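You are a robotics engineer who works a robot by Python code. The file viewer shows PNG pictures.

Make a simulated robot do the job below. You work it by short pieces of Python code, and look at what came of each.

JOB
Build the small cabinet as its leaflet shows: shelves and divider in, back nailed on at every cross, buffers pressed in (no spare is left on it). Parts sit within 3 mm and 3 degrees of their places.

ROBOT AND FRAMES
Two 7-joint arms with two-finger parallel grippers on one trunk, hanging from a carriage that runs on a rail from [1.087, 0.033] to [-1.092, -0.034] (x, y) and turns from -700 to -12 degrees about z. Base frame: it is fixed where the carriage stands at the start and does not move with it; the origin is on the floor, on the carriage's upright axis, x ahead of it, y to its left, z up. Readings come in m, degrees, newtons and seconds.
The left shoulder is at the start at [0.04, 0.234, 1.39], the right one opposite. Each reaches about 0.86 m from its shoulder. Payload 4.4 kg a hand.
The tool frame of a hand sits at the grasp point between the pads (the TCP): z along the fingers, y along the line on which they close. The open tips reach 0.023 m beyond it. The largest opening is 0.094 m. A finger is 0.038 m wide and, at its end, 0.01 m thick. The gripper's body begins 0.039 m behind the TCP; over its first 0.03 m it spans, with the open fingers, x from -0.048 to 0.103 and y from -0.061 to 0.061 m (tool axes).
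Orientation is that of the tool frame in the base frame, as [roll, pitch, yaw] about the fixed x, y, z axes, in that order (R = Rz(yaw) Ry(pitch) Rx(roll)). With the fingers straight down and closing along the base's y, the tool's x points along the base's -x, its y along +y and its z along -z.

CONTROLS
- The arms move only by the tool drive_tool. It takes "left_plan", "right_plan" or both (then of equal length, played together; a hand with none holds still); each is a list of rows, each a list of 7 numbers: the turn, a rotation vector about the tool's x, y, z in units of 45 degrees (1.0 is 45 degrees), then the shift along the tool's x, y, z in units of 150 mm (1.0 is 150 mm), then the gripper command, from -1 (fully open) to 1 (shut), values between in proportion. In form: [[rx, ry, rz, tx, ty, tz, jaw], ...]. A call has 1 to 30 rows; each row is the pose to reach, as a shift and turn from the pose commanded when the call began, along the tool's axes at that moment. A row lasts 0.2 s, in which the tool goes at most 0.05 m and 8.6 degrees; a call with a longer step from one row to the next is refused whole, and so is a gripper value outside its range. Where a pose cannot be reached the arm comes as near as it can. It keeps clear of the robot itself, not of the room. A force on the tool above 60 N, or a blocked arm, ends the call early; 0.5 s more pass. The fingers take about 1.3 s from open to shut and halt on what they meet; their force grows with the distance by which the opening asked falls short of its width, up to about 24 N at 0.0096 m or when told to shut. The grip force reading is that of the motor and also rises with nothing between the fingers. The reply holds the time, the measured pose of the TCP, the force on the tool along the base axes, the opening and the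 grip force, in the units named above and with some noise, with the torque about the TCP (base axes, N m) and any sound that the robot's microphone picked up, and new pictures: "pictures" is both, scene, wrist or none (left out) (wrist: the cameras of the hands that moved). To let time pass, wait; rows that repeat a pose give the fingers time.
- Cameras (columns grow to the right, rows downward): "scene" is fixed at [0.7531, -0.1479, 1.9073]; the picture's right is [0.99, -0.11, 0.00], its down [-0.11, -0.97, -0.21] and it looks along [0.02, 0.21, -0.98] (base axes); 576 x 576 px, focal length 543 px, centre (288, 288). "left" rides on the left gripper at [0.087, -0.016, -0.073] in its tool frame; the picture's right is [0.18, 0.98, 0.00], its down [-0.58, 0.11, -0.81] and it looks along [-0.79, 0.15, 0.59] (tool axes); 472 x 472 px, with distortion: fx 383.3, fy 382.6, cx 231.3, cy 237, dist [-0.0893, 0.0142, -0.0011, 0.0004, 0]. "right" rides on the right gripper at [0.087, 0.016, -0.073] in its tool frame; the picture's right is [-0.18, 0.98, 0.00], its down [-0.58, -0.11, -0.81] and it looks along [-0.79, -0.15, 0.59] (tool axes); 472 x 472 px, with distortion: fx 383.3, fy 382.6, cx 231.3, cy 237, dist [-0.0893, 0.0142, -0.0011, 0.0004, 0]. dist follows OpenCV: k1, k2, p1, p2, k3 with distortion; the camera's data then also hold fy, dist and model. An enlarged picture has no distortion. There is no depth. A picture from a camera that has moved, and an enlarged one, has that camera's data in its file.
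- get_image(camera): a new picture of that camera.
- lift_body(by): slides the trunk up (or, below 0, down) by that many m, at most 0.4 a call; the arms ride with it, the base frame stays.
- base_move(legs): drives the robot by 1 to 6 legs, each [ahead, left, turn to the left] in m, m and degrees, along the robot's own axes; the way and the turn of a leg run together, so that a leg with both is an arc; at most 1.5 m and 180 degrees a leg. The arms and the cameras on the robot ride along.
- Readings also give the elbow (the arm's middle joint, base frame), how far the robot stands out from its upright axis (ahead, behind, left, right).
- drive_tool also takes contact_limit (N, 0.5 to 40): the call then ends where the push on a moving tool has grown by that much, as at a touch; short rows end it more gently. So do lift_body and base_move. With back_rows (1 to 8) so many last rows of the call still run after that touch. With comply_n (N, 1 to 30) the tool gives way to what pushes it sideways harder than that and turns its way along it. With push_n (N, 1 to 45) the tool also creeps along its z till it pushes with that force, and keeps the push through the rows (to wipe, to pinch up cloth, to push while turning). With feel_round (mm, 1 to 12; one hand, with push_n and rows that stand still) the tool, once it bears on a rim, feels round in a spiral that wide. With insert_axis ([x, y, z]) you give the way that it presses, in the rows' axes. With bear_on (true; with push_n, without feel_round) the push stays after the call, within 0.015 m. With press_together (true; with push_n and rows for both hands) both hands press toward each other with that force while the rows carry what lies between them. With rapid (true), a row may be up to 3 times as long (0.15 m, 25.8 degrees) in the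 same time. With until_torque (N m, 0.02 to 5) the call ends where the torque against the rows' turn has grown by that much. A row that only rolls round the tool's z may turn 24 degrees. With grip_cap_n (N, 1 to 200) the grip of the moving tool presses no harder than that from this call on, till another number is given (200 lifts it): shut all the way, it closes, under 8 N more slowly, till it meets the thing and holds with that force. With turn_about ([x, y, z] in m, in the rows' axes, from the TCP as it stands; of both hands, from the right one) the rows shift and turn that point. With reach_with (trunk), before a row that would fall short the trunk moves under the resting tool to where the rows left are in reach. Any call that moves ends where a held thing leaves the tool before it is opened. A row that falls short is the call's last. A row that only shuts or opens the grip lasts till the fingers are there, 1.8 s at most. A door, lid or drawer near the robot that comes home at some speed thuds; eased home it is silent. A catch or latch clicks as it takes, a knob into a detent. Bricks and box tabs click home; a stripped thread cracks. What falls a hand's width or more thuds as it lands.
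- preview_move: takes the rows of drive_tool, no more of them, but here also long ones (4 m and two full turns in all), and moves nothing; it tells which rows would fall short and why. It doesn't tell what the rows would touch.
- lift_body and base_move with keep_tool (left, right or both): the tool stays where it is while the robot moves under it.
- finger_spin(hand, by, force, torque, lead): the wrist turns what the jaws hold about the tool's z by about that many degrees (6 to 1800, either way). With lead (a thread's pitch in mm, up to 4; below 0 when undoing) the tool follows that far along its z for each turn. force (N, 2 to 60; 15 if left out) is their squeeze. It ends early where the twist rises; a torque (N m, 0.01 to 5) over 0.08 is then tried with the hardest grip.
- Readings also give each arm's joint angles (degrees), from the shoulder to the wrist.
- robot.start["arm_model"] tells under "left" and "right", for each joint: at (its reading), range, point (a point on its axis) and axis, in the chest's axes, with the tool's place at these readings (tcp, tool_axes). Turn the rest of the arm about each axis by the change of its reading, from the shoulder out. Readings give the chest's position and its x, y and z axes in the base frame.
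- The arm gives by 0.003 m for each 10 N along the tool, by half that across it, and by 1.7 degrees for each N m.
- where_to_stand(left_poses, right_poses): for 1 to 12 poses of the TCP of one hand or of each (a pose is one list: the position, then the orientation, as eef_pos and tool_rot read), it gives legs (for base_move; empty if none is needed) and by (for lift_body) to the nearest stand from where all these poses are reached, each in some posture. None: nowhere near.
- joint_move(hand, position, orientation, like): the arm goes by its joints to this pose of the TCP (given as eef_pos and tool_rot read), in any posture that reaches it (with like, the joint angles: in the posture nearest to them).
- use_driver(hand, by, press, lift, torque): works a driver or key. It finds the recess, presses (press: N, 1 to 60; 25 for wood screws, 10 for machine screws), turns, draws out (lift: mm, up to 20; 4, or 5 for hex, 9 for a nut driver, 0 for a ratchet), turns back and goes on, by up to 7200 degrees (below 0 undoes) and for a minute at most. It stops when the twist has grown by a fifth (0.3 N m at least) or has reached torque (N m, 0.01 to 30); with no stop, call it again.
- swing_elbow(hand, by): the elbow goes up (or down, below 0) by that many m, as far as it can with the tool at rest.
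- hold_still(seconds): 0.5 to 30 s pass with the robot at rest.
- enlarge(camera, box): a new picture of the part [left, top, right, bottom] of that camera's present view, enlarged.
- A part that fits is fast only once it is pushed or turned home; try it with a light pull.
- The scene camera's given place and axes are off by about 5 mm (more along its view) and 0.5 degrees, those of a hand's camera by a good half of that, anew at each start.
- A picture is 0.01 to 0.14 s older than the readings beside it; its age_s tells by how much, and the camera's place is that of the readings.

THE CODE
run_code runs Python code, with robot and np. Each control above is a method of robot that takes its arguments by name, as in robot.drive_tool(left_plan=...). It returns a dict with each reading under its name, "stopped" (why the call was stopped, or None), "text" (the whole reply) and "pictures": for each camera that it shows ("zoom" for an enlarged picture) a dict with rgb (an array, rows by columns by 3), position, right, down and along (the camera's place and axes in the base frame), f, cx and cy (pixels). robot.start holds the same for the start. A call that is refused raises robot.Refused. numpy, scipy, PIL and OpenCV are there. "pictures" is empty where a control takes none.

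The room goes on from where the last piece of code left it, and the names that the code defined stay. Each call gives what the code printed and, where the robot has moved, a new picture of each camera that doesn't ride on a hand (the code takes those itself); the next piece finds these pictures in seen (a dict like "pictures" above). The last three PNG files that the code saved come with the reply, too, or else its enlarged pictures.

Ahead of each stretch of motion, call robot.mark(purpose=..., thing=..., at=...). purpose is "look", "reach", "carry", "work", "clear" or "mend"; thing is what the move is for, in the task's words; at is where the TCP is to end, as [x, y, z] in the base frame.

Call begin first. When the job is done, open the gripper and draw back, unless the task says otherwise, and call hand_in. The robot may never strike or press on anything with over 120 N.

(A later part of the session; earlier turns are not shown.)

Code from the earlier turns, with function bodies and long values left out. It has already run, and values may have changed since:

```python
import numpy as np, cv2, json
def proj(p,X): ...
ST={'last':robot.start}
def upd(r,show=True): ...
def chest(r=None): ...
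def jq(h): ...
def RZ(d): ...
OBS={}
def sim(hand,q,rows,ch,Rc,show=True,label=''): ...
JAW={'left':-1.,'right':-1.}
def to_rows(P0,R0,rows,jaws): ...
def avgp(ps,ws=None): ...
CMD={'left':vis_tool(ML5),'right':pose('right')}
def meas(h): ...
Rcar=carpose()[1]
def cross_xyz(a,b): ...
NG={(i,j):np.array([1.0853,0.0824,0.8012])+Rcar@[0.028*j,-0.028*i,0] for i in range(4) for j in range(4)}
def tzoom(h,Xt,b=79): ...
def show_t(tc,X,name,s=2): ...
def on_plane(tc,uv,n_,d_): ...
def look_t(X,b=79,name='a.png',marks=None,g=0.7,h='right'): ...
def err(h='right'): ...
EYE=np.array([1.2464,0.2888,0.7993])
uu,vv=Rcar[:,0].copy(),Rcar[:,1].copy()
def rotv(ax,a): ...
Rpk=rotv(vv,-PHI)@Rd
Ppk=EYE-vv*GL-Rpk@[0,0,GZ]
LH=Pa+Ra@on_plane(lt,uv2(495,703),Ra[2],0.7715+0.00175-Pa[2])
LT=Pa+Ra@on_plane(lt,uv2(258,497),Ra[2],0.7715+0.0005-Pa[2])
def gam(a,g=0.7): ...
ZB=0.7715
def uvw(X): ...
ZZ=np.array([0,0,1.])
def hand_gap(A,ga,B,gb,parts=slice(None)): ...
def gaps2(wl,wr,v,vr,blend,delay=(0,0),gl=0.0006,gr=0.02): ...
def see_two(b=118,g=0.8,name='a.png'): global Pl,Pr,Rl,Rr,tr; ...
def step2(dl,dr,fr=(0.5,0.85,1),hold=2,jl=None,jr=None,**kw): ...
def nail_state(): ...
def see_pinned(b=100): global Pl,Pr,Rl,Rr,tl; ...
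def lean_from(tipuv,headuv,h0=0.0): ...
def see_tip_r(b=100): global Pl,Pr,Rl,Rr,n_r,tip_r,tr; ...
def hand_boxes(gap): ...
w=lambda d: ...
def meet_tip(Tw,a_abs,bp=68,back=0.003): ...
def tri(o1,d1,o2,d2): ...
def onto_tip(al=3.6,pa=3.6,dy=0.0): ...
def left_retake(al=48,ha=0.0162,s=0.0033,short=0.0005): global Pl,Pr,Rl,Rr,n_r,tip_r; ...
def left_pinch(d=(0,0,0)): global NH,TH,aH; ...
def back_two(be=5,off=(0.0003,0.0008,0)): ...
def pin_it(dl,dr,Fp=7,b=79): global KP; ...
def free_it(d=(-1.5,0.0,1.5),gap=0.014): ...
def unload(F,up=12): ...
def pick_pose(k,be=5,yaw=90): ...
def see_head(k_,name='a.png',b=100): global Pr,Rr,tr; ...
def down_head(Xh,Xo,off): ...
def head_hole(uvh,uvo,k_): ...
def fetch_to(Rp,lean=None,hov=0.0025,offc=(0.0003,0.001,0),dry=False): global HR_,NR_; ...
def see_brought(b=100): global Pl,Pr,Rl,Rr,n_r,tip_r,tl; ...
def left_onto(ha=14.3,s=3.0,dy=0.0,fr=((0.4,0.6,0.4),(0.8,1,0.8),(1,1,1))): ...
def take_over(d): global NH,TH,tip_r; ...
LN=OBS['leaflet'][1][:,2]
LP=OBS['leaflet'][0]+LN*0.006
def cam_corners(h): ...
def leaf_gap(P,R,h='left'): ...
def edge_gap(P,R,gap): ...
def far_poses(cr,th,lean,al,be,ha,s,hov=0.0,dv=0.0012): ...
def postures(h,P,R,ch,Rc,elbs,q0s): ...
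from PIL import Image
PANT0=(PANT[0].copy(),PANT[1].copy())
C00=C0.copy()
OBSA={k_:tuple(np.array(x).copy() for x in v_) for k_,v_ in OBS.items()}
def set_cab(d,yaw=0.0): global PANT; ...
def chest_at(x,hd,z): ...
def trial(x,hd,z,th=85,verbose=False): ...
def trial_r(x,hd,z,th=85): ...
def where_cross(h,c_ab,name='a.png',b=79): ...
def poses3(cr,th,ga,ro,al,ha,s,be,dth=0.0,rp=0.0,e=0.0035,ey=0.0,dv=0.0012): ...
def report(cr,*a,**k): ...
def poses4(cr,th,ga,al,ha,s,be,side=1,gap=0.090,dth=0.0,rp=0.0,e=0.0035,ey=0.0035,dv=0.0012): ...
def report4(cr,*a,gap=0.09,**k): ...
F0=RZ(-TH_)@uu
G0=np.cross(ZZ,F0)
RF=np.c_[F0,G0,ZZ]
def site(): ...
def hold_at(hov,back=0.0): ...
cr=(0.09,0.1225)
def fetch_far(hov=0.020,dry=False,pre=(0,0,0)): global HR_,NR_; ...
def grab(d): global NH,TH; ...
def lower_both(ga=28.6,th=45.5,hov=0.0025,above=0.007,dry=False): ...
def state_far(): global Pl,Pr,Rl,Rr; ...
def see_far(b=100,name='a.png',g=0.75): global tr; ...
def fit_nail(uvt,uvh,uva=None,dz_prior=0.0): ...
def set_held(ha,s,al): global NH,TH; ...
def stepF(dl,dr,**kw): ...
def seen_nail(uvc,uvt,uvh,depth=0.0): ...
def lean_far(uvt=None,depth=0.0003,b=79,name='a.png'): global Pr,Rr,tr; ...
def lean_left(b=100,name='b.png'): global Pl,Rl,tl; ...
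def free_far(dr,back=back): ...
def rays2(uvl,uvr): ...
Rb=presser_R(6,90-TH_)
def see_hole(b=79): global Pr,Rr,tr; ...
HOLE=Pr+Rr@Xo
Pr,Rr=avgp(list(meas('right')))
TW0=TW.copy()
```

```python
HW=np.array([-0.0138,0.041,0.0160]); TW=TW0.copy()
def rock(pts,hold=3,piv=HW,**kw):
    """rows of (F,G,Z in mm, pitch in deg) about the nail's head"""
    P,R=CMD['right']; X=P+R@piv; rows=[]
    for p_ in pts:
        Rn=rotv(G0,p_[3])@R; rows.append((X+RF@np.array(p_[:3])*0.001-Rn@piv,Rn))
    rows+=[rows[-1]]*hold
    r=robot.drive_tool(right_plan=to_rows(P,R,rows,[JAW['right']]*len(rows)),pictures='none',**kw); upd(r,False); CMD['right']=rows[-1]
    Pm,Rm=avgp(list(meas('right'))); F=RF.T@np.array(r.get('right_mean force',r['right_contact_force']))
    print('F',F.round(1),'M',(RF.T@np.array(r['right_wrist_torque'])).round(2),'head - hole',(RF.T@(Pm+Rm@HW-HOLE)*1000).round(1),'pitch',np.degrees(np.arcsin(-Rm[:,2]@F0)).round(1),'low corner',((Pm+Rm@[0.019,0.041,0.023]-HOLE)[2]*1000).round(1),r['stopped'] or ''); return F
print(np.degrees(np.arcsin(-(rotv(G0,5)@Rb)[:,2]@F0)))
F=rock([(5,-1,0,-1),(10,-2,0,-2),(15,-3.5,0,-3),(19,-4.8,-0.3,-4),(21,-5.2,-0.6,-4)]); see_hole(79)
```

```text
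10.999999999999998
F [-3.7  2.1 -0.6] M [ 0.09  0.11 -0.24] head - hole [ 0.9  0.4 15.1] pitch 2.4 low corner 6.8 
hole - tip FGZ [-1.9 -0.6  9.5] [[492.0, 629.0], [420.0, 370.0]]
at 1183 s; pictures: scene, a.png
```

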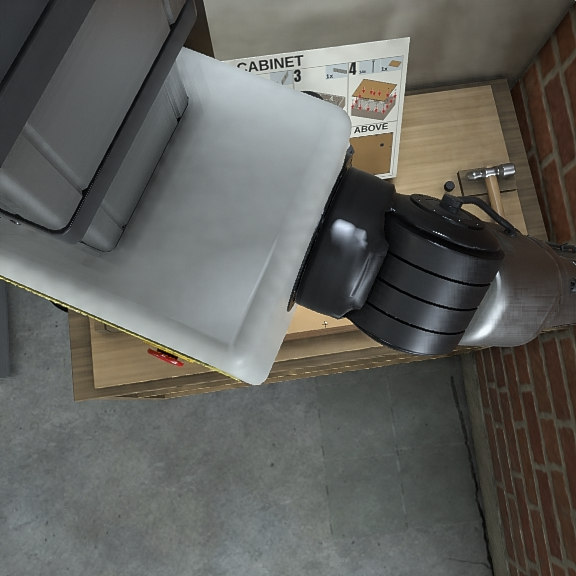

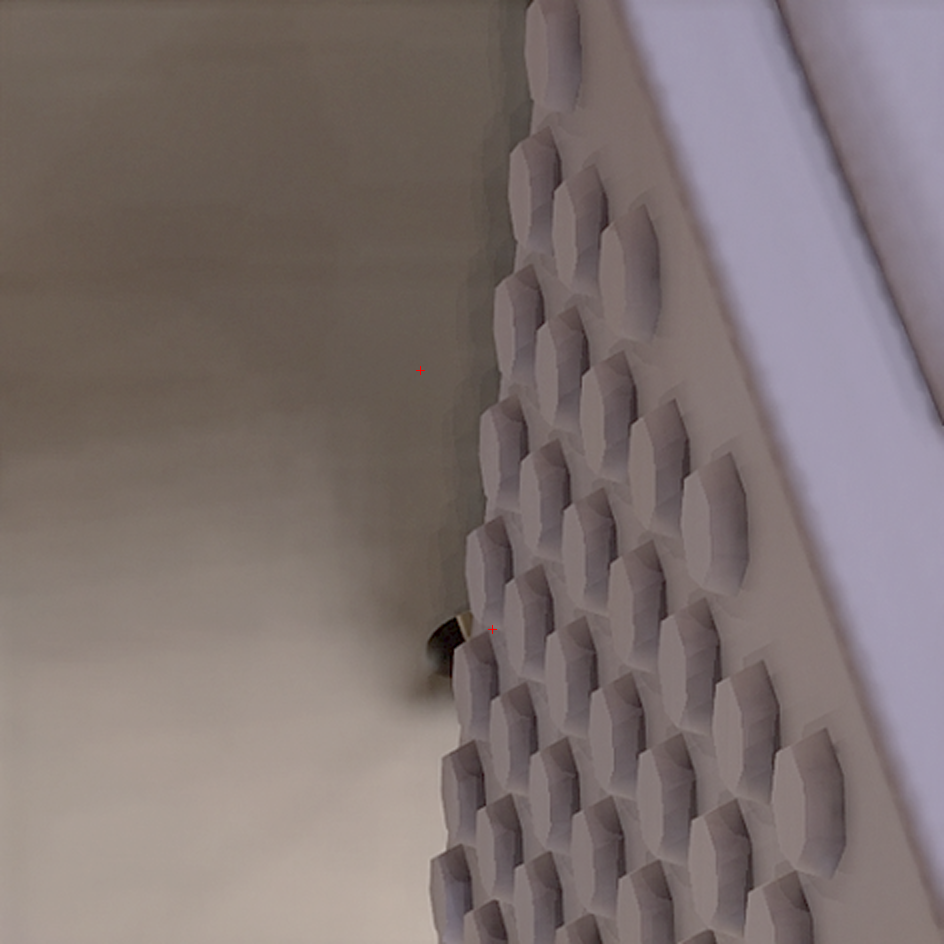

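```python
F=rock([(4,1.2,-0.8,-0.5),(8,1.2,-1.4,-1),(12,0.8,-1.8,-1.5),(16,0.3,-2.1,-2),(20,-0.2,-2.3,-2.5),(23,-0.6,-2.4,-3)]); see_hole(79)
```

```text
F [-26.   -0.4   8.5] M [-0.41  0.9  -1.03] head - hole [ 6.1  0.5 14.3] pitch 1.7 low corner 6.3 
hole - tip FGZ [-7.3 -0.4 10.4] [[488.0, 697.0], [421.0, 300.0]]
at 1185 s; pictures: scene, a.png
```

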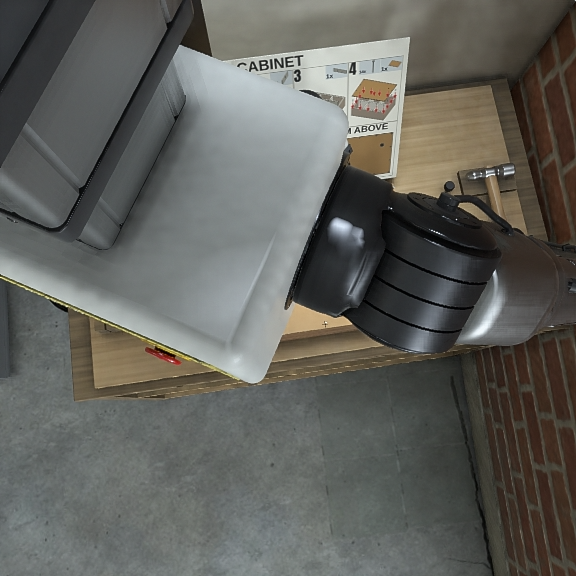

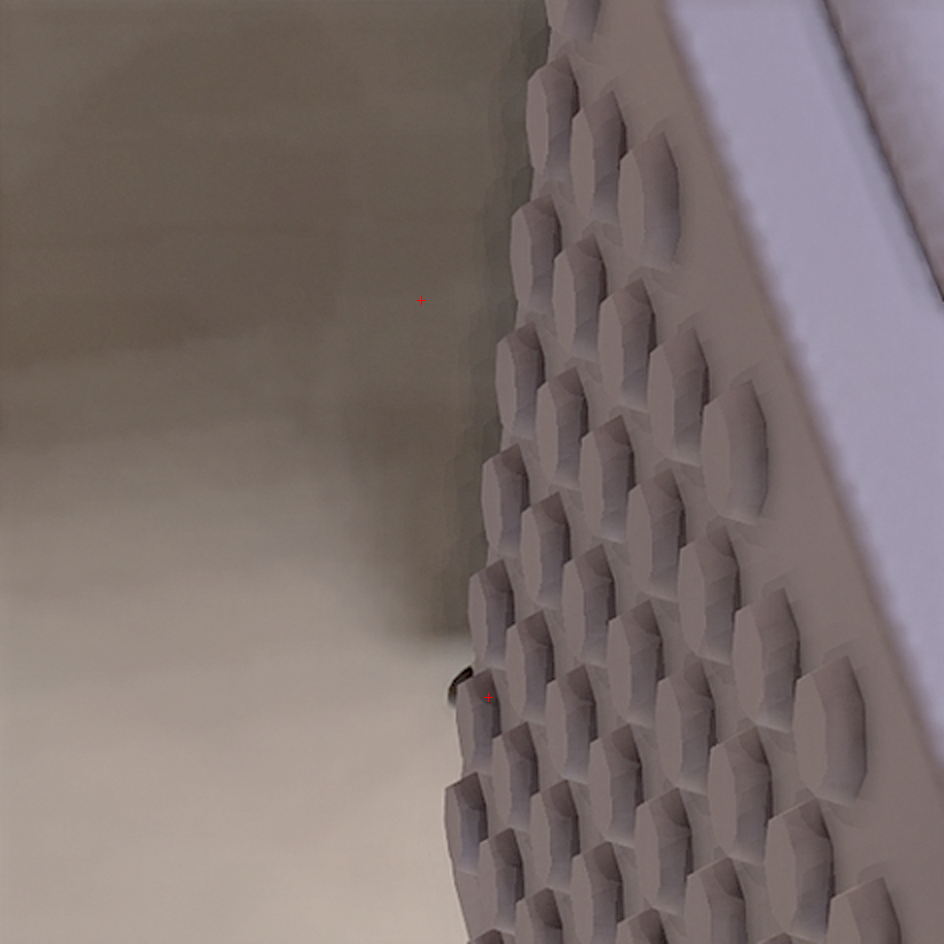

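```python
F=rock([(3,-0.4,0.8,0),(6,-0.8,1.6,0),(9,-1.2,2.2,0),(12,-1.6,2.6,0)]); see_hole(79)
```

```text
F [-19.3  -0.4   1.9] M [-0.18  0.63 -0.85] head - hole [22.8 -1.6 14.1] pitch 1.0 low corner 6.5 
hole - tip FGZ [-24.4   1.5  10.5] [[443.0, 855.0], [471.0, 98.0]]
at 1186 s; pictures: scene, a.png
```

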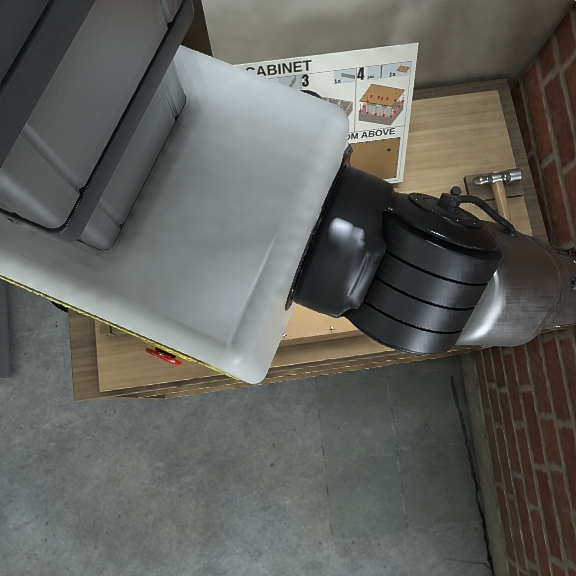

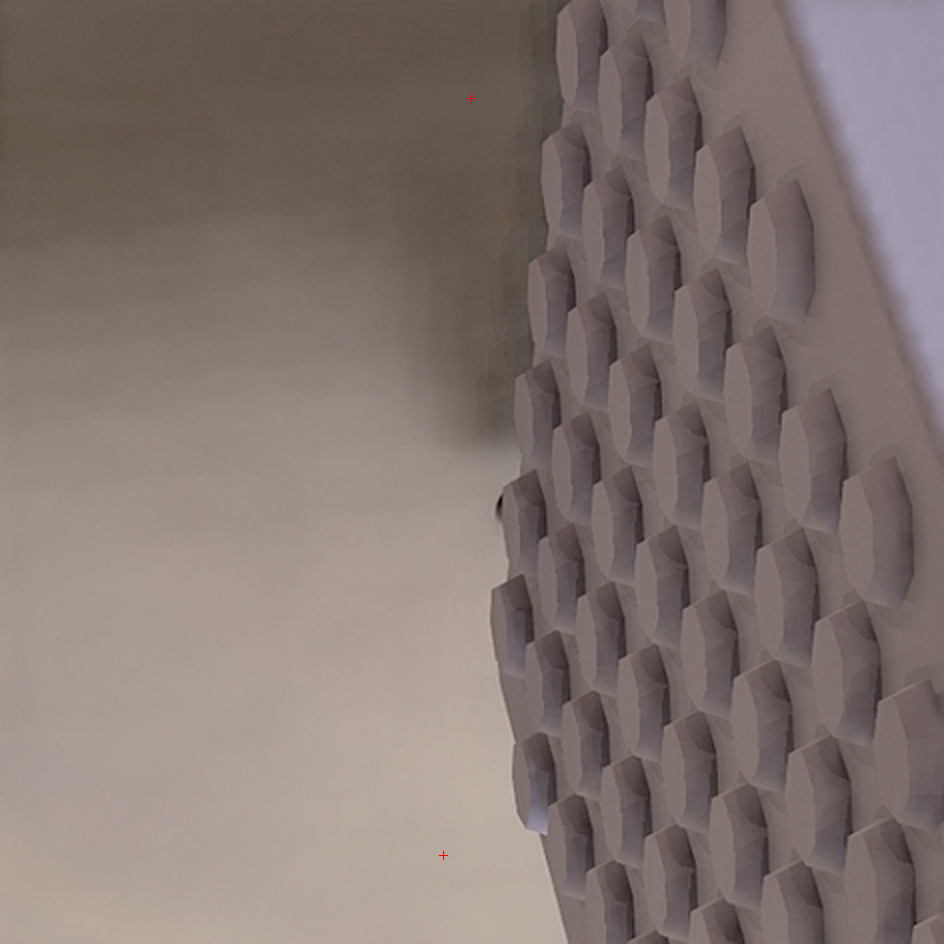

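```python
s1=robot.get_image(camera='scene')['pictures']['scene']
z1=robot.enlarge(camera='scene',box=[330,20,576,266])['pictures']['zoom']['rgb']
s0=robot.start['pictures']['scene']['rgb']
a=cv2.resize(s0[20:266,330:576],(800,800),interpolation=cv2.INTER_CUBIC); b=cv2.resize(z1,(800,800),interpolation=cv2.INTER_AREA)
Image.fromarray(np.hstack([a,b])).save('b.png')
def holes_now(name='a.png'):
    global Pr,Rr
    Pr,Rr=avgp(list(meas('right'))); Xs=[]; ims=[]
    for dk in ((0,1),(1,1),(-1,1)):
        W=BH+uu*0.028*dk[1]-vv*0.028*dk[0]; t=tzoom('right',Rr.T@(W-Pr),79); g=cv2.GaussianBlur(t['rgb'].astype(np.float32).mean(2),(0,0),2); bg=cv2.GaussianBlur(g,(0,0),30); m=(g<bg*0.62).astype(np.uint8)
        n,lab,st,ce=cv2.connectedComponentsWithStats(m); c0=proj(t,Rr.T@(W-Pr))[0]; ok=[i for i in range(1,n) if 150<st[i,4]<2500]
        if ok:
            i=min(ok,key=lambda i:np.linalg.norm(ce[i]-c0)); uv=st[i,:2]+st[i,2:4]/2-0.5; X=Pr+Rr@on_plane(t,uv,Rr[2],BH[2]-Pr[2]); Xs.append(X-(W-BH)); ims.append(show_t(t,[Rr.T@(X-Pr)],None,s=1))
    Image.fromarray(gam(np.hstack(ims),0.6)).save(name); Xs=np.array(Xs); print('hole by its neighbours, from the old place FG',((Xs-HOLE)@RF*1000).round(1)[:,:2].tolist()); H=np.median(Xs,0)
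    print('head - hole now',(RF.T@(Pr+Rr@HW-H)*1000).round(1)); return H
BH=HOLE+F0*0.017+ZZ*0.0005; BH=holes_now()
```

```text
hole by its neighbours, from the old place FG [[17.8, -2.3], [17.5, -2.3], [18.2, -2.4]]
head - hole now [ 5.   0.7 13.6]
at 1186 s; pictures: b.png, a.png
```

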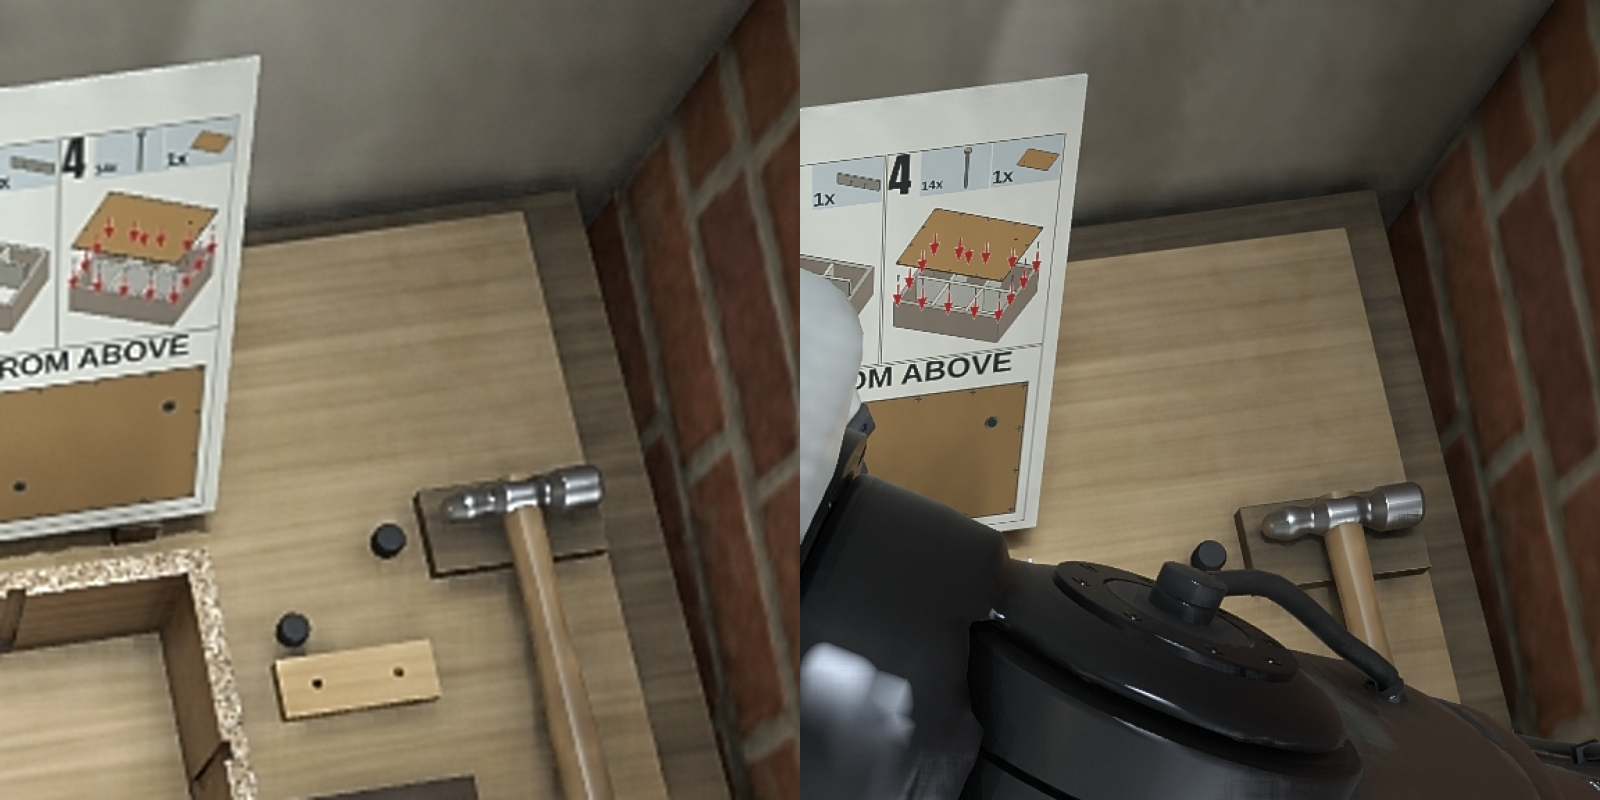

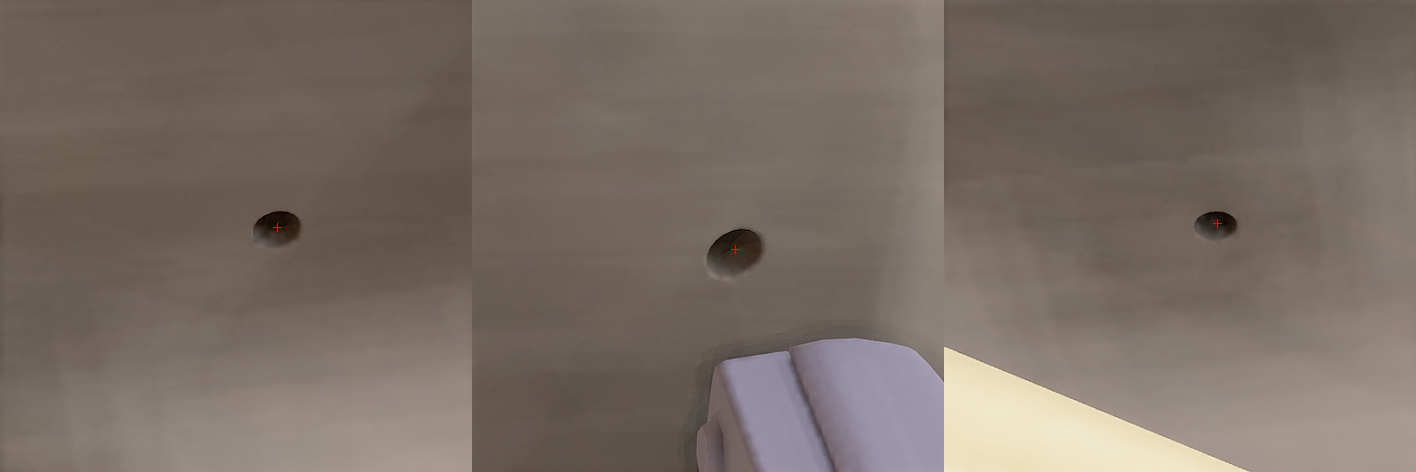

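```python
r=ST['last']; print(r['left_contact_force'],r.get('left_mean force'),r['left_wrist_torque'],(Rcar.T@CMD['left'][1]@err('left')*1000).round(1))
Image.fromarray(gam(robot.get_image(camera='left')['pictures']['left']['rgb'],0.8)).resize((944,944),Image.BICUBIC).save('a.png')
print(r['text'][-600:])
```

```text
[-0.1, -2.0, 0.3] [0.26, -0.05, -0.29] [0.0, 0.01, -0.01] [-3.   1.   1.3]
3.7, 3.2]
right_mean force: [-14.36, 12.93, 1.92]
right_wrist_torque: [0.3, 0.58, -0.85]
right_finger_gap: 0.076
right_grasp_force: 0.8
right_joint angles: [35.8, 52.3, -107.0, 70.5, 61.8, -24.5, -33.1]
right_elbow: [1.1725, -0.0751, 1.2782]
right joints allow a turn about the tool's z of: [360.0, -170.0]
trunk travel left (down, up): [-0.627, 0.143]
robot x, y, heading: [0.6379, 0.0179, 60.6]
stands out: [0.41, 0.094, 0.33, 0.583]
chest position: [0.6373, 0.0217, 1.49]
chest axes: [[0.4915, 0.8709, 0.0008], [-0.8709, 0.4915, 0.003], [0.0022, -0.0022, 1.0]]
stops so far: 1, the hardest at 90 N
at 1186 s; pictures: a.png
```

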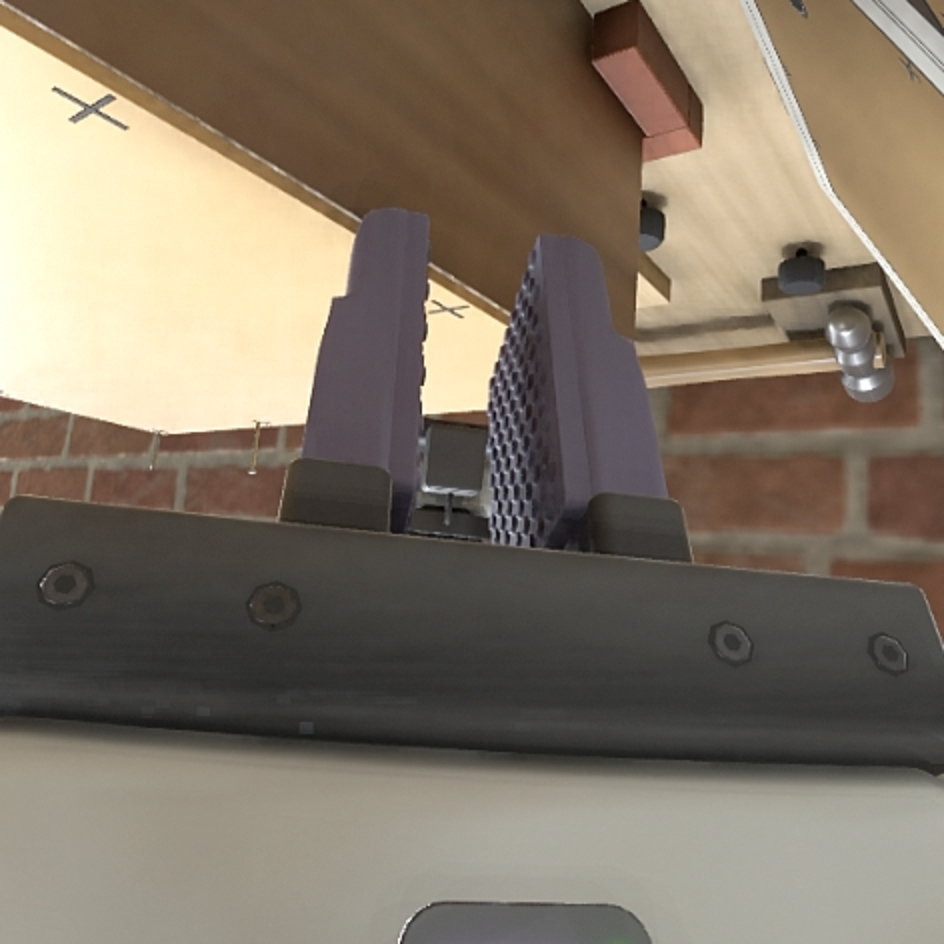

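```python
F=rock([(0,-0.6,-2,0),(0.5,-1.3,-4.2,0),(3,-2,-5.3,0),(7,-2.7,-5.4,0),(10,-3.2,-5.4,0)],hold=2); BH=holes_now(None or 'a.png')
F=rock([(0,0,0,2.5),(0,0,0,5),(0,0,0,7)],hold=2,piv=np.array([-0.015,0.041,0.023])); BH=holes_now()
```

```text
F [-29.5   1.3  14.5] M [-0.57  1.03 -1.23] head - hole [23.5 -1.5 14.2] pitch 2.3 low corner 5.9 
hole by its neighbours, from the old place FG [[17.4, -2.2], [17.3, -2.3], [17.8, -2.2]]
head - hole now [ 6.1  0.7 13.7]
F [-30.9   1.2  12.6] M [-0.63  0.73 -1.27] head - hole [26.1 -1.5 12.8] pitch 8.6 low corner 1.0 
hole by its neighbours, from the old place FG [[19.0, -2.8], [10.6, -0.8], [19.6, -2.9]]
head - hole now [ 7.2  1.2 12.3]
at 1189 s; pictures: scene, a.png
```

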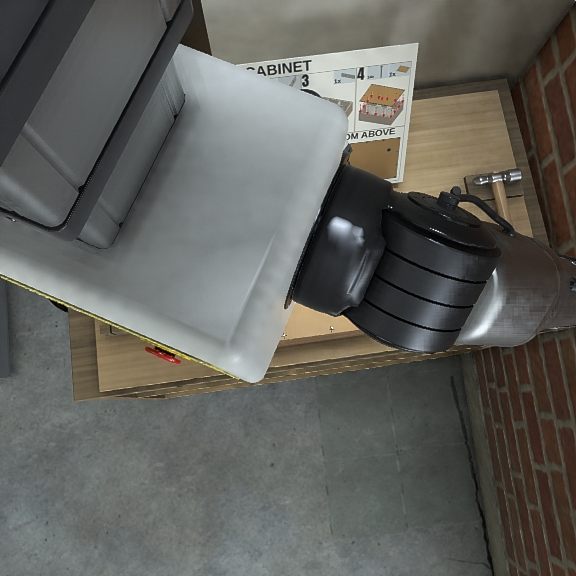

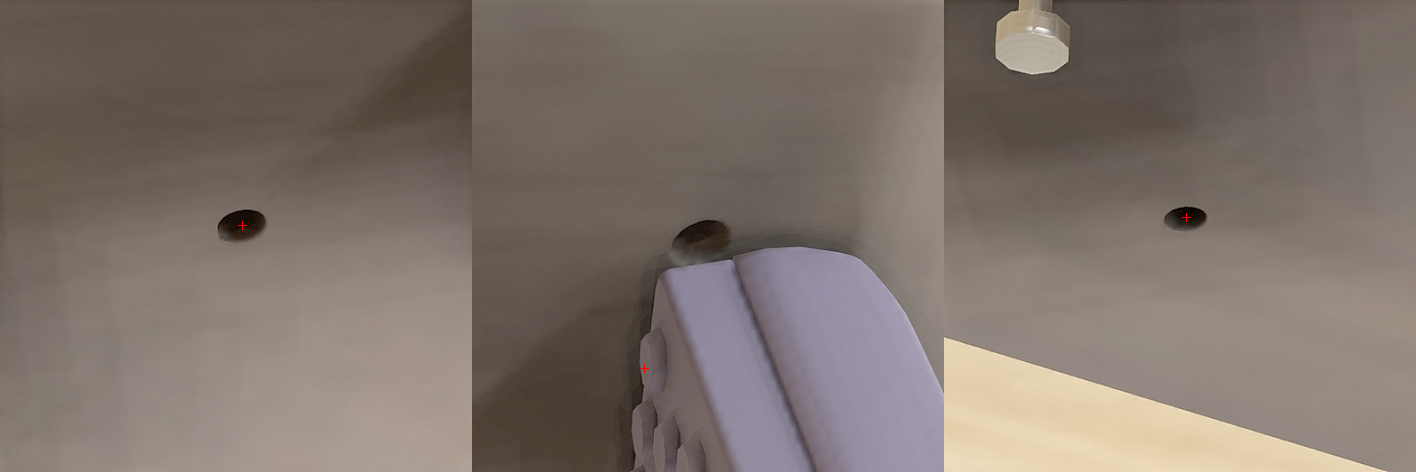

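```python
P,R=CMD['right']; X=P+R@HW; rows=[(X-rotv(G0,a)@R@HW,rotv(G0,a)@R) for a in np.linspace(0,-28,8)]
sim('right',jq('right'),rows,*chest(),label='sim')
F=rock([(-0.5,0,-0.8,-3),(-1,0,-1.0,-7),(-1.5,0,-1.0,-11),(-2,0,-0.8,-15)],hold=2)
if abs(F[0])<33 and F[2]>10: F=rock([(0,0,0,-4),(0,0,0,-8),(0,0,0,-11),(0,0,0,-13)],hold=2)
BH=holes_now()
```

```text
sim 8 rows q [  38.   48. -112.   71.   44.  -47.  -13.] elb [ 1.163 -0.043  1.266] err 0.0 0.0 margin 34.0 j 3 {}
F [-27.    2.1  15.7] M [-0.57  0.85 -1.16] head - hole [25.5 -1.  14. ] pitch -5.8 low corner 10.3 
F [-25.8   3.2  13.8] M [-0.53  0.77 -1.15] head - hole [26.2 -1.2 14.3] pitch -19.2 low corner 18.5 
hole by its neighbours, from the old place FG [[16.9, -2.8], [16.7, -2.9], [17.2, -2.7]]
head - hole now [ 9.3  1.5 13.8]
at 1191 s; pictures: scene, a.png
```

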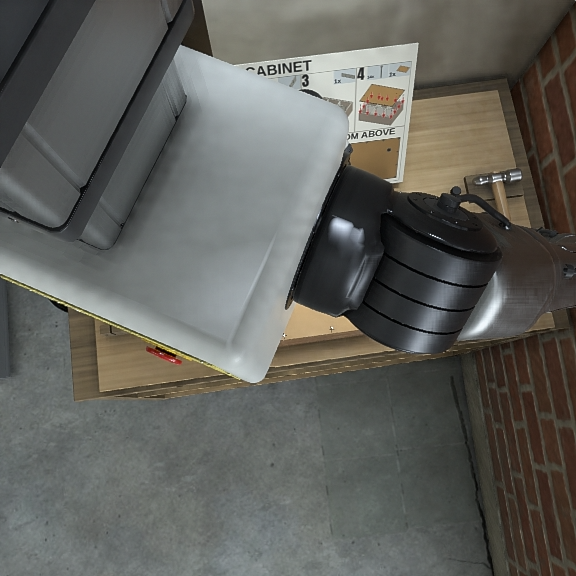

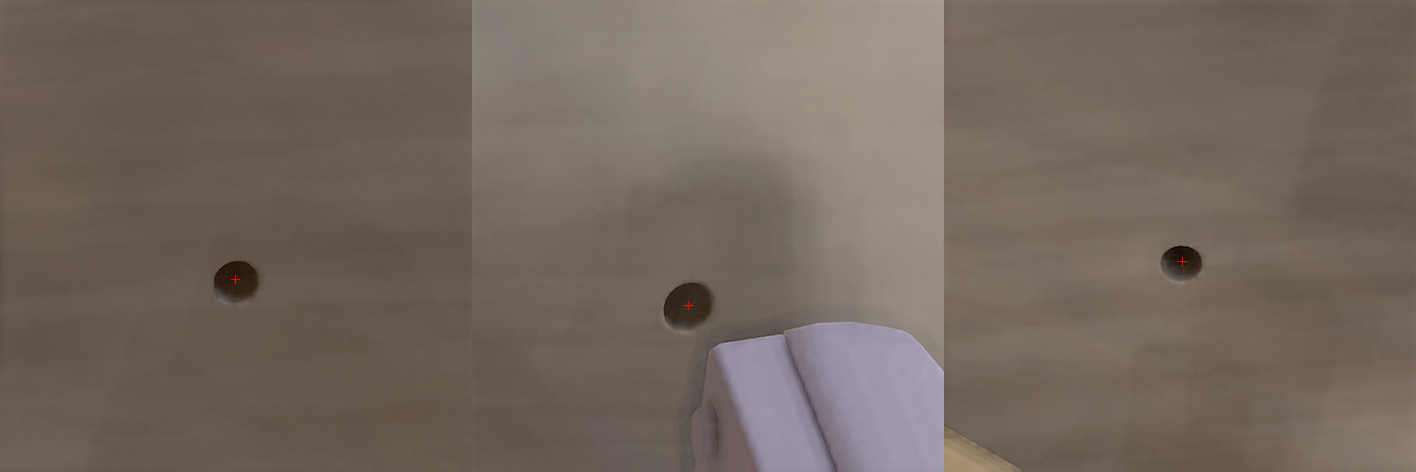

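```python
F=rock([(0.5,0,0,3),(1.2,0,0,7),(2,0,0,11),(2.5,0,0,14)],hold=2)
if 18<abs(F[0])<33 and F[2]>10: F=rock([(0.3,0,0,3),(0.6,0,0,6),(1,0,0,9)],hold=2)
BH=holes_now()
```

```text
F [-0.3  0.2 -0. ] M [0.   0.   0.01] head - hole [53.7 -6.   8.7] pitch -8.2 low corner 6.5 
hole by its neighbours, from the old place FG [[18.4, -2.5], [18.2, -2.7], [18.8, -2.5]]
head - hole now [35.3 -3.5  8.2]
at 1193 s; pictures: scene, a.png
```

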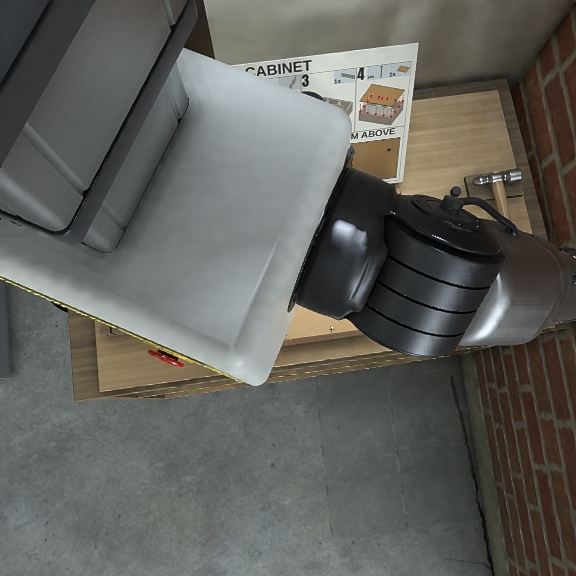

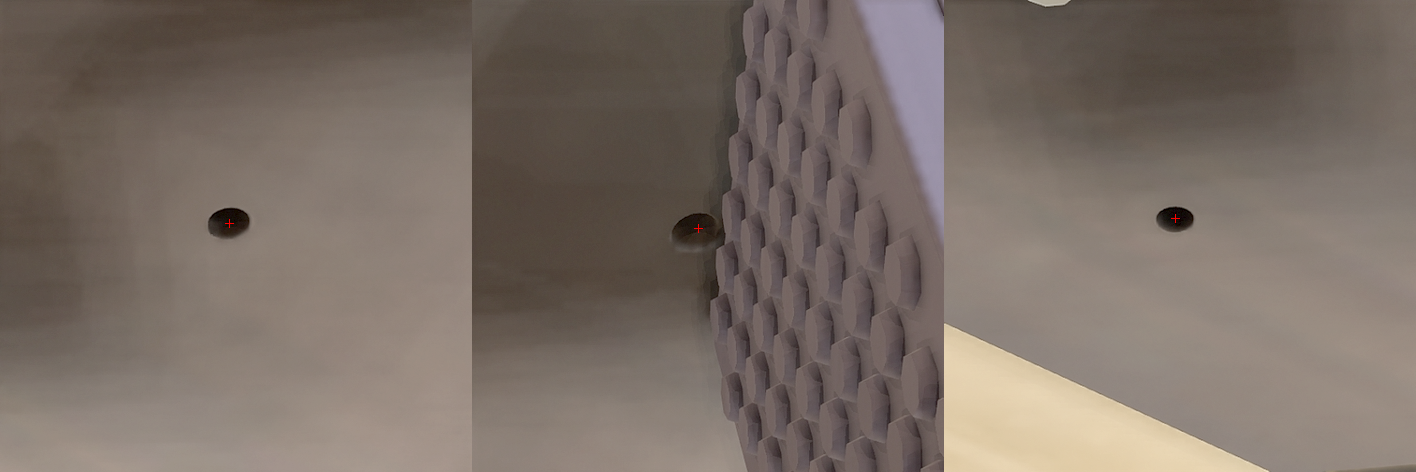

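```python
Image.fromarray(gam(robot.get_image(camera='right')['pictures']['right']['rgb'],0.7)).resize((944,944),Image.BICUBIC).save('b.png')
Pr,Rr=avgp(list(meas('right'))); tr=look_t(Rr.T@(BH+ZZ*0.008-Pr),100,'a.png',g=0.6,marks=[Rr.T@(BH-Pr)])
print(ST['last']['text'][:300])
```

```text
time_s: 1192.8
left_eef_pos: [0.8944, 0.259, 0.9225]
left_tool_rot: [179.7, 28.5, 136.4]
left_contact_force: [-1.0, -0.6, 0.2]
left_mean force: [0.07, -0.14, 0.16]
left_wrist_torque: [-0.04, 0.0, -0.02]
left_finger_gap: 0.0159
left_grasp_force: 0.1
left_joint angles: [27.5, 7.5, -76.4, 76.4, 48.9, -
at 1193 s; pictures: b.png, a.png
```

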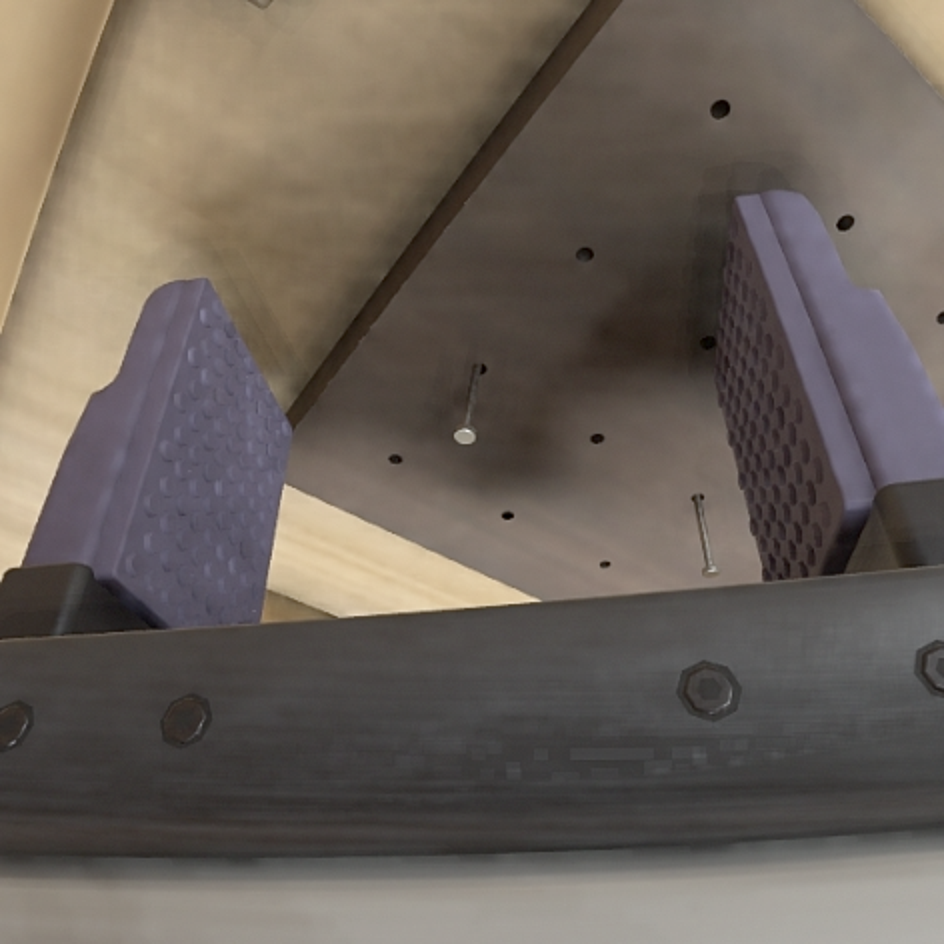

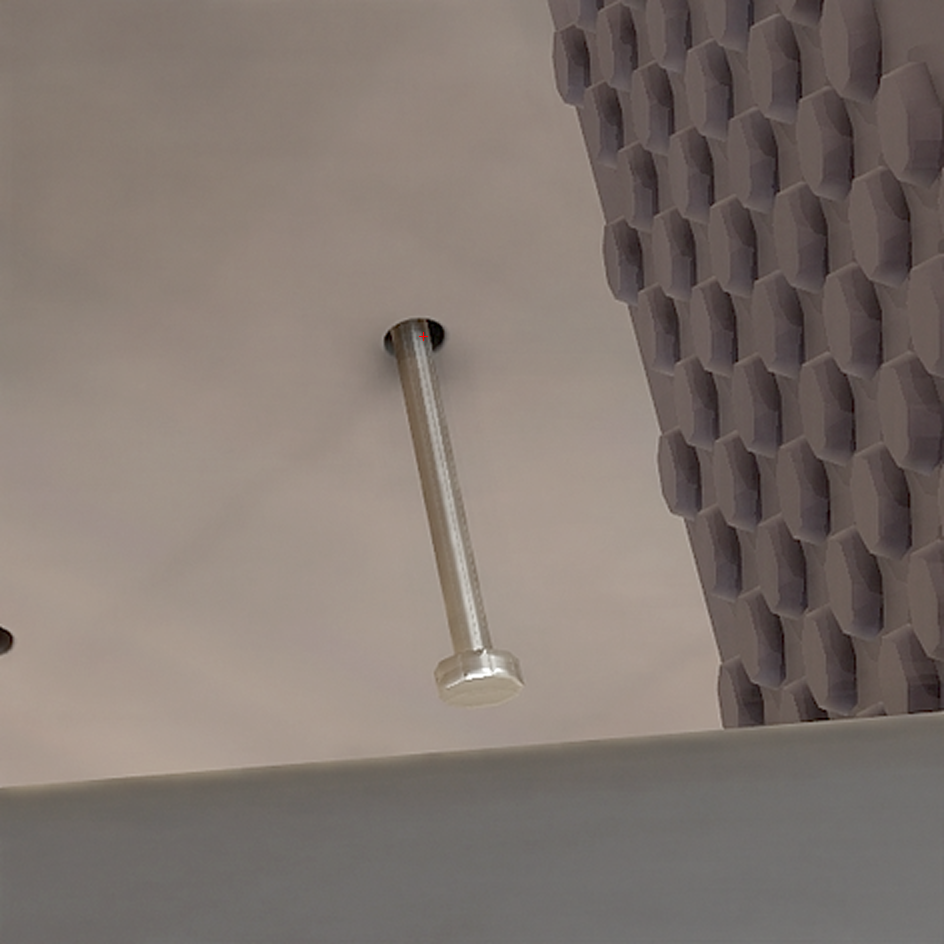

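```python
for h in CMD: CMD[h]=avgp(list(meas(h)))
D0=RF@np.array([17.5,-2.7,0])*0.001
PANT=(PANT0[0]+D0,PANT0[1])
W1=where_cross('left',(0.0,0.1225),'a.png',b=100); W2=where_cross('left',(0.09,0.1225),'b.png',b=79)
s0=robot.start['pictures']['scene']; s1=robot.get_image(camera='scene')['pictures']['scene']
g0=cv2.resize(s0['rgb'].astype(np.float32).mean(2),None,fx=4,fy=4,interpolation=cv2.INTER_CUBIC); g1=cv2.resize(s1['rgb'].astype(np.float32).mean(2),None,fx=4,fy=4,interpolation=cv2.INTER_CUBIC)
for nm,(u,v),z,w in (('leaflet top right',(400,50),1.04,14),('hammer head',(500,172),0.81,14),('leaflet bottom right',(392,168),0.81,9),('board far right',(490,88),ZB,6),('board near left',(96,385),ZB,7),('buffer',(449,186),0.79,6)):
    T=g0[(v-w)*4:(v+w)*4,(u-w)*4:(u+w)*4]; S=g1[(v+4-w-5)*4:(v+4+w+5)*4,(u+7-w-5)*4:(u+7+w+5)*4]; m=cv2.matchTemplate(S,T,cv2.TM_CCOEFF_NORMED); y,x=np.unravel_index(m.argmax(),m.shape); du,dv=x/4+2,y/4-1
    A=on_plane(s0,(u,v),ZZ,z); B=on_plane(s0,(u+du,v+dv),ZZ,z); print(nm,round(float(m.max()),2),(du,dv),'at',uvw(A)[:2],'moved',(Rcar.T@(B-A)*1000).round(1)[:2])
print('cross moves',(Rcar.T@(W1-PANT0[0]-PANT0[1]@[0,0.1225,0.0015])*1000).round(1),(Rcar.T@(W2-PANT0[0]-PANT0[1]@[0.09,0.1225,0.0015])*1000).round(1),'block',(Rcar.T@D0*1000).round(1))
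```

```text
left (0.0, 0.1225) seen - model [ 0.6  3.2 -0. ] score 0.71
left (0.09, 0.1225) seen - model [ 0.9  1.9 -0. ] score 0.84
leaflet top right 0.96 (np.float64(8.25), np.float64(5.5)) at [194.3 329.8] moved [ 12.6 -13. ]
hammer head 0.96 (np.float64(6.75), np.float64(5.5)) at [429.9 162.3] moved [ 11.6 -14.5]
leaflet bottom right 0.97 (np.float64(6.75), np.float64(4.75)) at [200.4 204.4] moved [ 12.5 -12.9]
board far right 0.99 (np.float64(7.0), np.float64(5.0)) at [471.4 384.1] moved [ 13.2 -14.8]
board near left 0.96 (np.float64(4.75), np.float64(3.25)) at [-479.2 -164.8] moved [ 9.2 -8. ]
buffer 0.94 (np.float64(6.5), np.float64(5.25)) at [321.7 153.6] moved [ 11.6 -14. ]
cross moves [ 11.1 -11.1  -0. ] [ 11.4 -12.3  -0. ] block [ 10.5 -14.3   0. ]
at 1193 s; pictures: a.png, b.png
```

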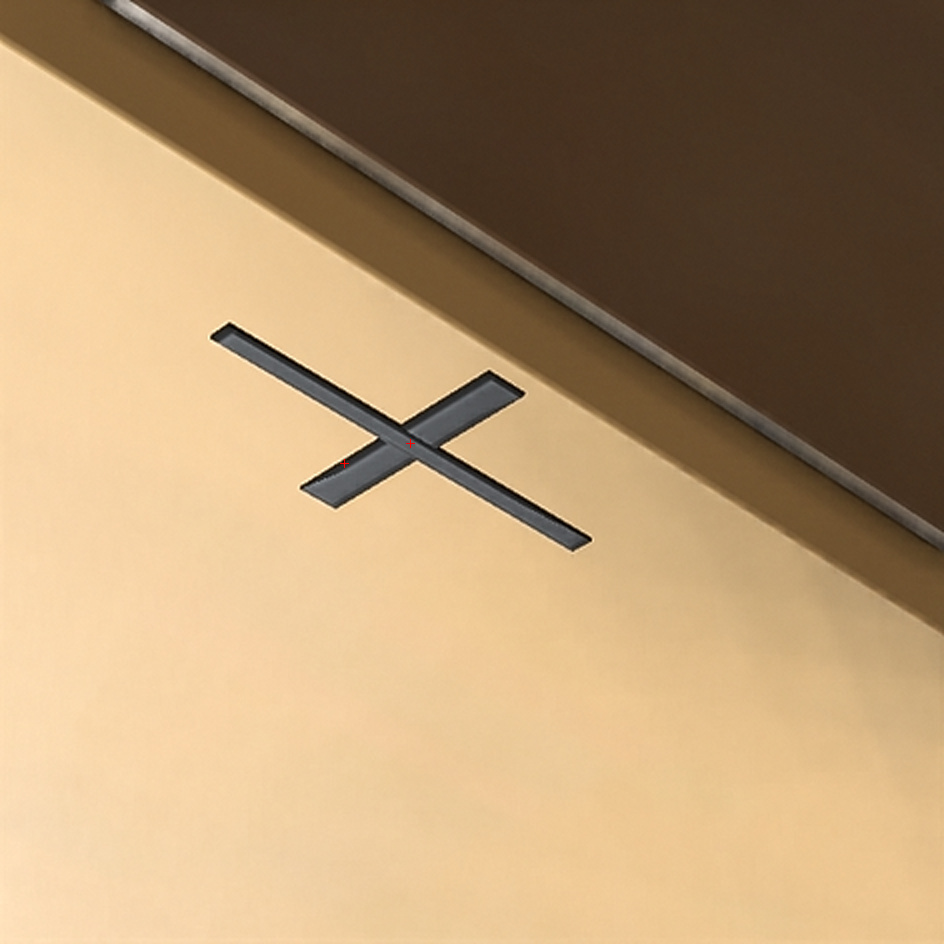

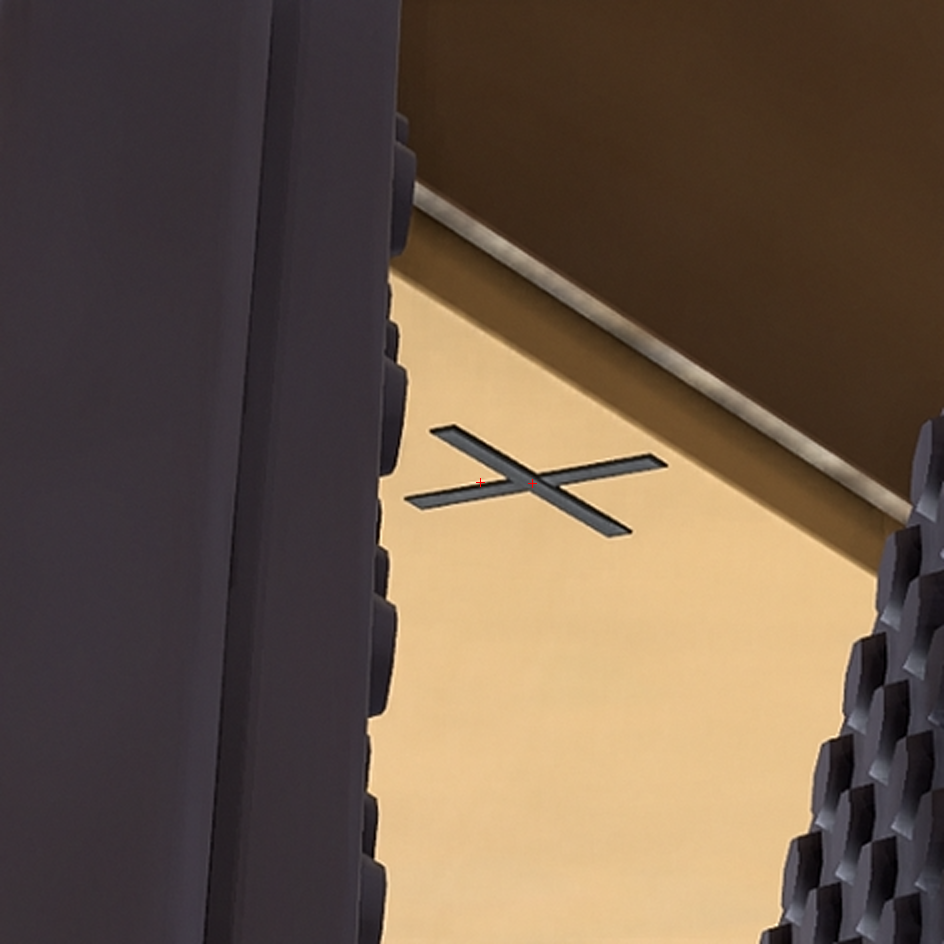

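```python
Rbd=RZ(-0.41); Dbd=Rcar@np.array([0.0104,-0.0115,0])
def bd(X): X=np.array(X,float); return C00+Dbd+Rbd@(X-C00)
C0=bd(C00); PANT=(bd(PANT0[0])+vv*0.00035,RZ(-0.3)@Rbd@PANT0[1]); DV=0.0008
NG0={k_:v_.copy() for k_,v_ in NG.items()}; NG={k_:bd(v_)+ZZ*0.0015 for k_,v_ in NG0.items()}
LH0,LT0,EYE0,Ppk0,LP0,LN0=[np.array(x).copy() for x in (LH,LT,EYE,Ppk,LP,LN)]; Rpk0=Rpk.copy()
LH,LT,EYE,Ppk,LP=[bd(x) for x in (LH0,LT0,EYE0,Ppk0,LP0)]; LN=Rbd@LN0; Rpk=Rbd@Rpk0
for k_ in ('carcass','nails','leaflet'): OBS[k_]=(bd(OBSA[k_][0]),Rbd@OBSA[k_][1],OBSA[k_][2])
print((Rcar.T@(W1-cross_xyz(0,0.1225))*1000).round(1),(Rcar.T@(W2-cross_xyz(0.09,0.1225))*1000).round(1),(Rcar.T@(BH-NG[(1,1)])*1000).round(1),'leaf now',np.round(leaf_gap(*CMD['left']),4))
def edge_gap(P,R,gap):
    X=P+np.array([[x,y,0.023] for x in np.linspace(-0.019,0.019,39) for y in np.r_[np.linspace(gap/2,gap/2+0.01,5),-np.linspace(gap/2,gap/2+0.01,5)]])@R.T
    q=(X-cross_xyz(0,0))@PANT[1]; return np.where(q[:,1]>0.130,np.hypot(q[:,1]-0.130,np.maximum(q[:,2],0)),q[:,2]).min()
for th,ga,ha,s in ((47,31,16.3,1.8),(48,32,16.5,1.8),(49,32,16.3,1.8),(50,33,16.3,1.8),(50,31,15.3,1.2)):
    for lam in (11,6):
        print(th,ga,ha,s,'lean',lam,[ (be,{k_:float(v_) for k_,v_ in report(cr,th,ga,0,ga+lam,ha*0.001,s*0.001,be,e=0.004,dv=DV).items() if k_ in ('edge','leaf','fing','body')}) for be in (52-ga,)])
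```

```text
[-0.8  0.1 -0. ] [-0.5 -0.1 -0. ] [ -0.9  -1.3 -16.4] leaf now [-0.004   0.0264  0.0473]
47 31 16.3 1.8 lean 11 [(21, {'edge': 0.7, 'leaf': -0.3, 'fing': 2.8, 'body': 3.2})]
47 31 16.3 1.8 lean 6 [(21, {'edge': 1.6, 'leaf': -1.0, 'fing': 2.1, 'body': 2.4})]
48 32 16.5 1.8 lean 11 [(20, {'edge': 0.6, 'leaf': -3.4, 'fing': 2.8, 'body': 3.2})]
48 32 16.5 1.8 lean 6 [(20, {'edge': 1.6, 'leaf': -4.1, 'fing': 2.1, 'body': 2.5})]
49 32 16.3 1.8 lean 11 [(20, {'edge': 0.8, 'leaf': -5.2, 'fing': 3.0, 'body': 3.4})]
49 32 16.3 1.8 lean 6 [(20, {'edge': 1.6, 'leaf': -5.9, 'fing': 2.2, 'body': 2.6})]
50 33 16.3 1.8 lean 11 [(19, {'edge': 0.5, 'leaf': -8.3, 'fing': 3.1, 'body': 3.5})]
50 33 16.3 1.8 lean 6 [(19, {'edge': 1.5, 'leaf': -9.1, 'fing': 2.4, 'body': 2.8})]
50 31 15.3 1.2 lean 11 [(21, {'edge': 1.0, 'leaf': -6.2, 'fing': 3.9, 'body': 4.3})]
50 31 15.3 1.2 lean 6 [(21, {'edge': 1.9, 'leaf': -6.9, 'fing': 3.1, 'body': 3.5})]
at 1193 s; pictures: none, as the robot has not moved
```

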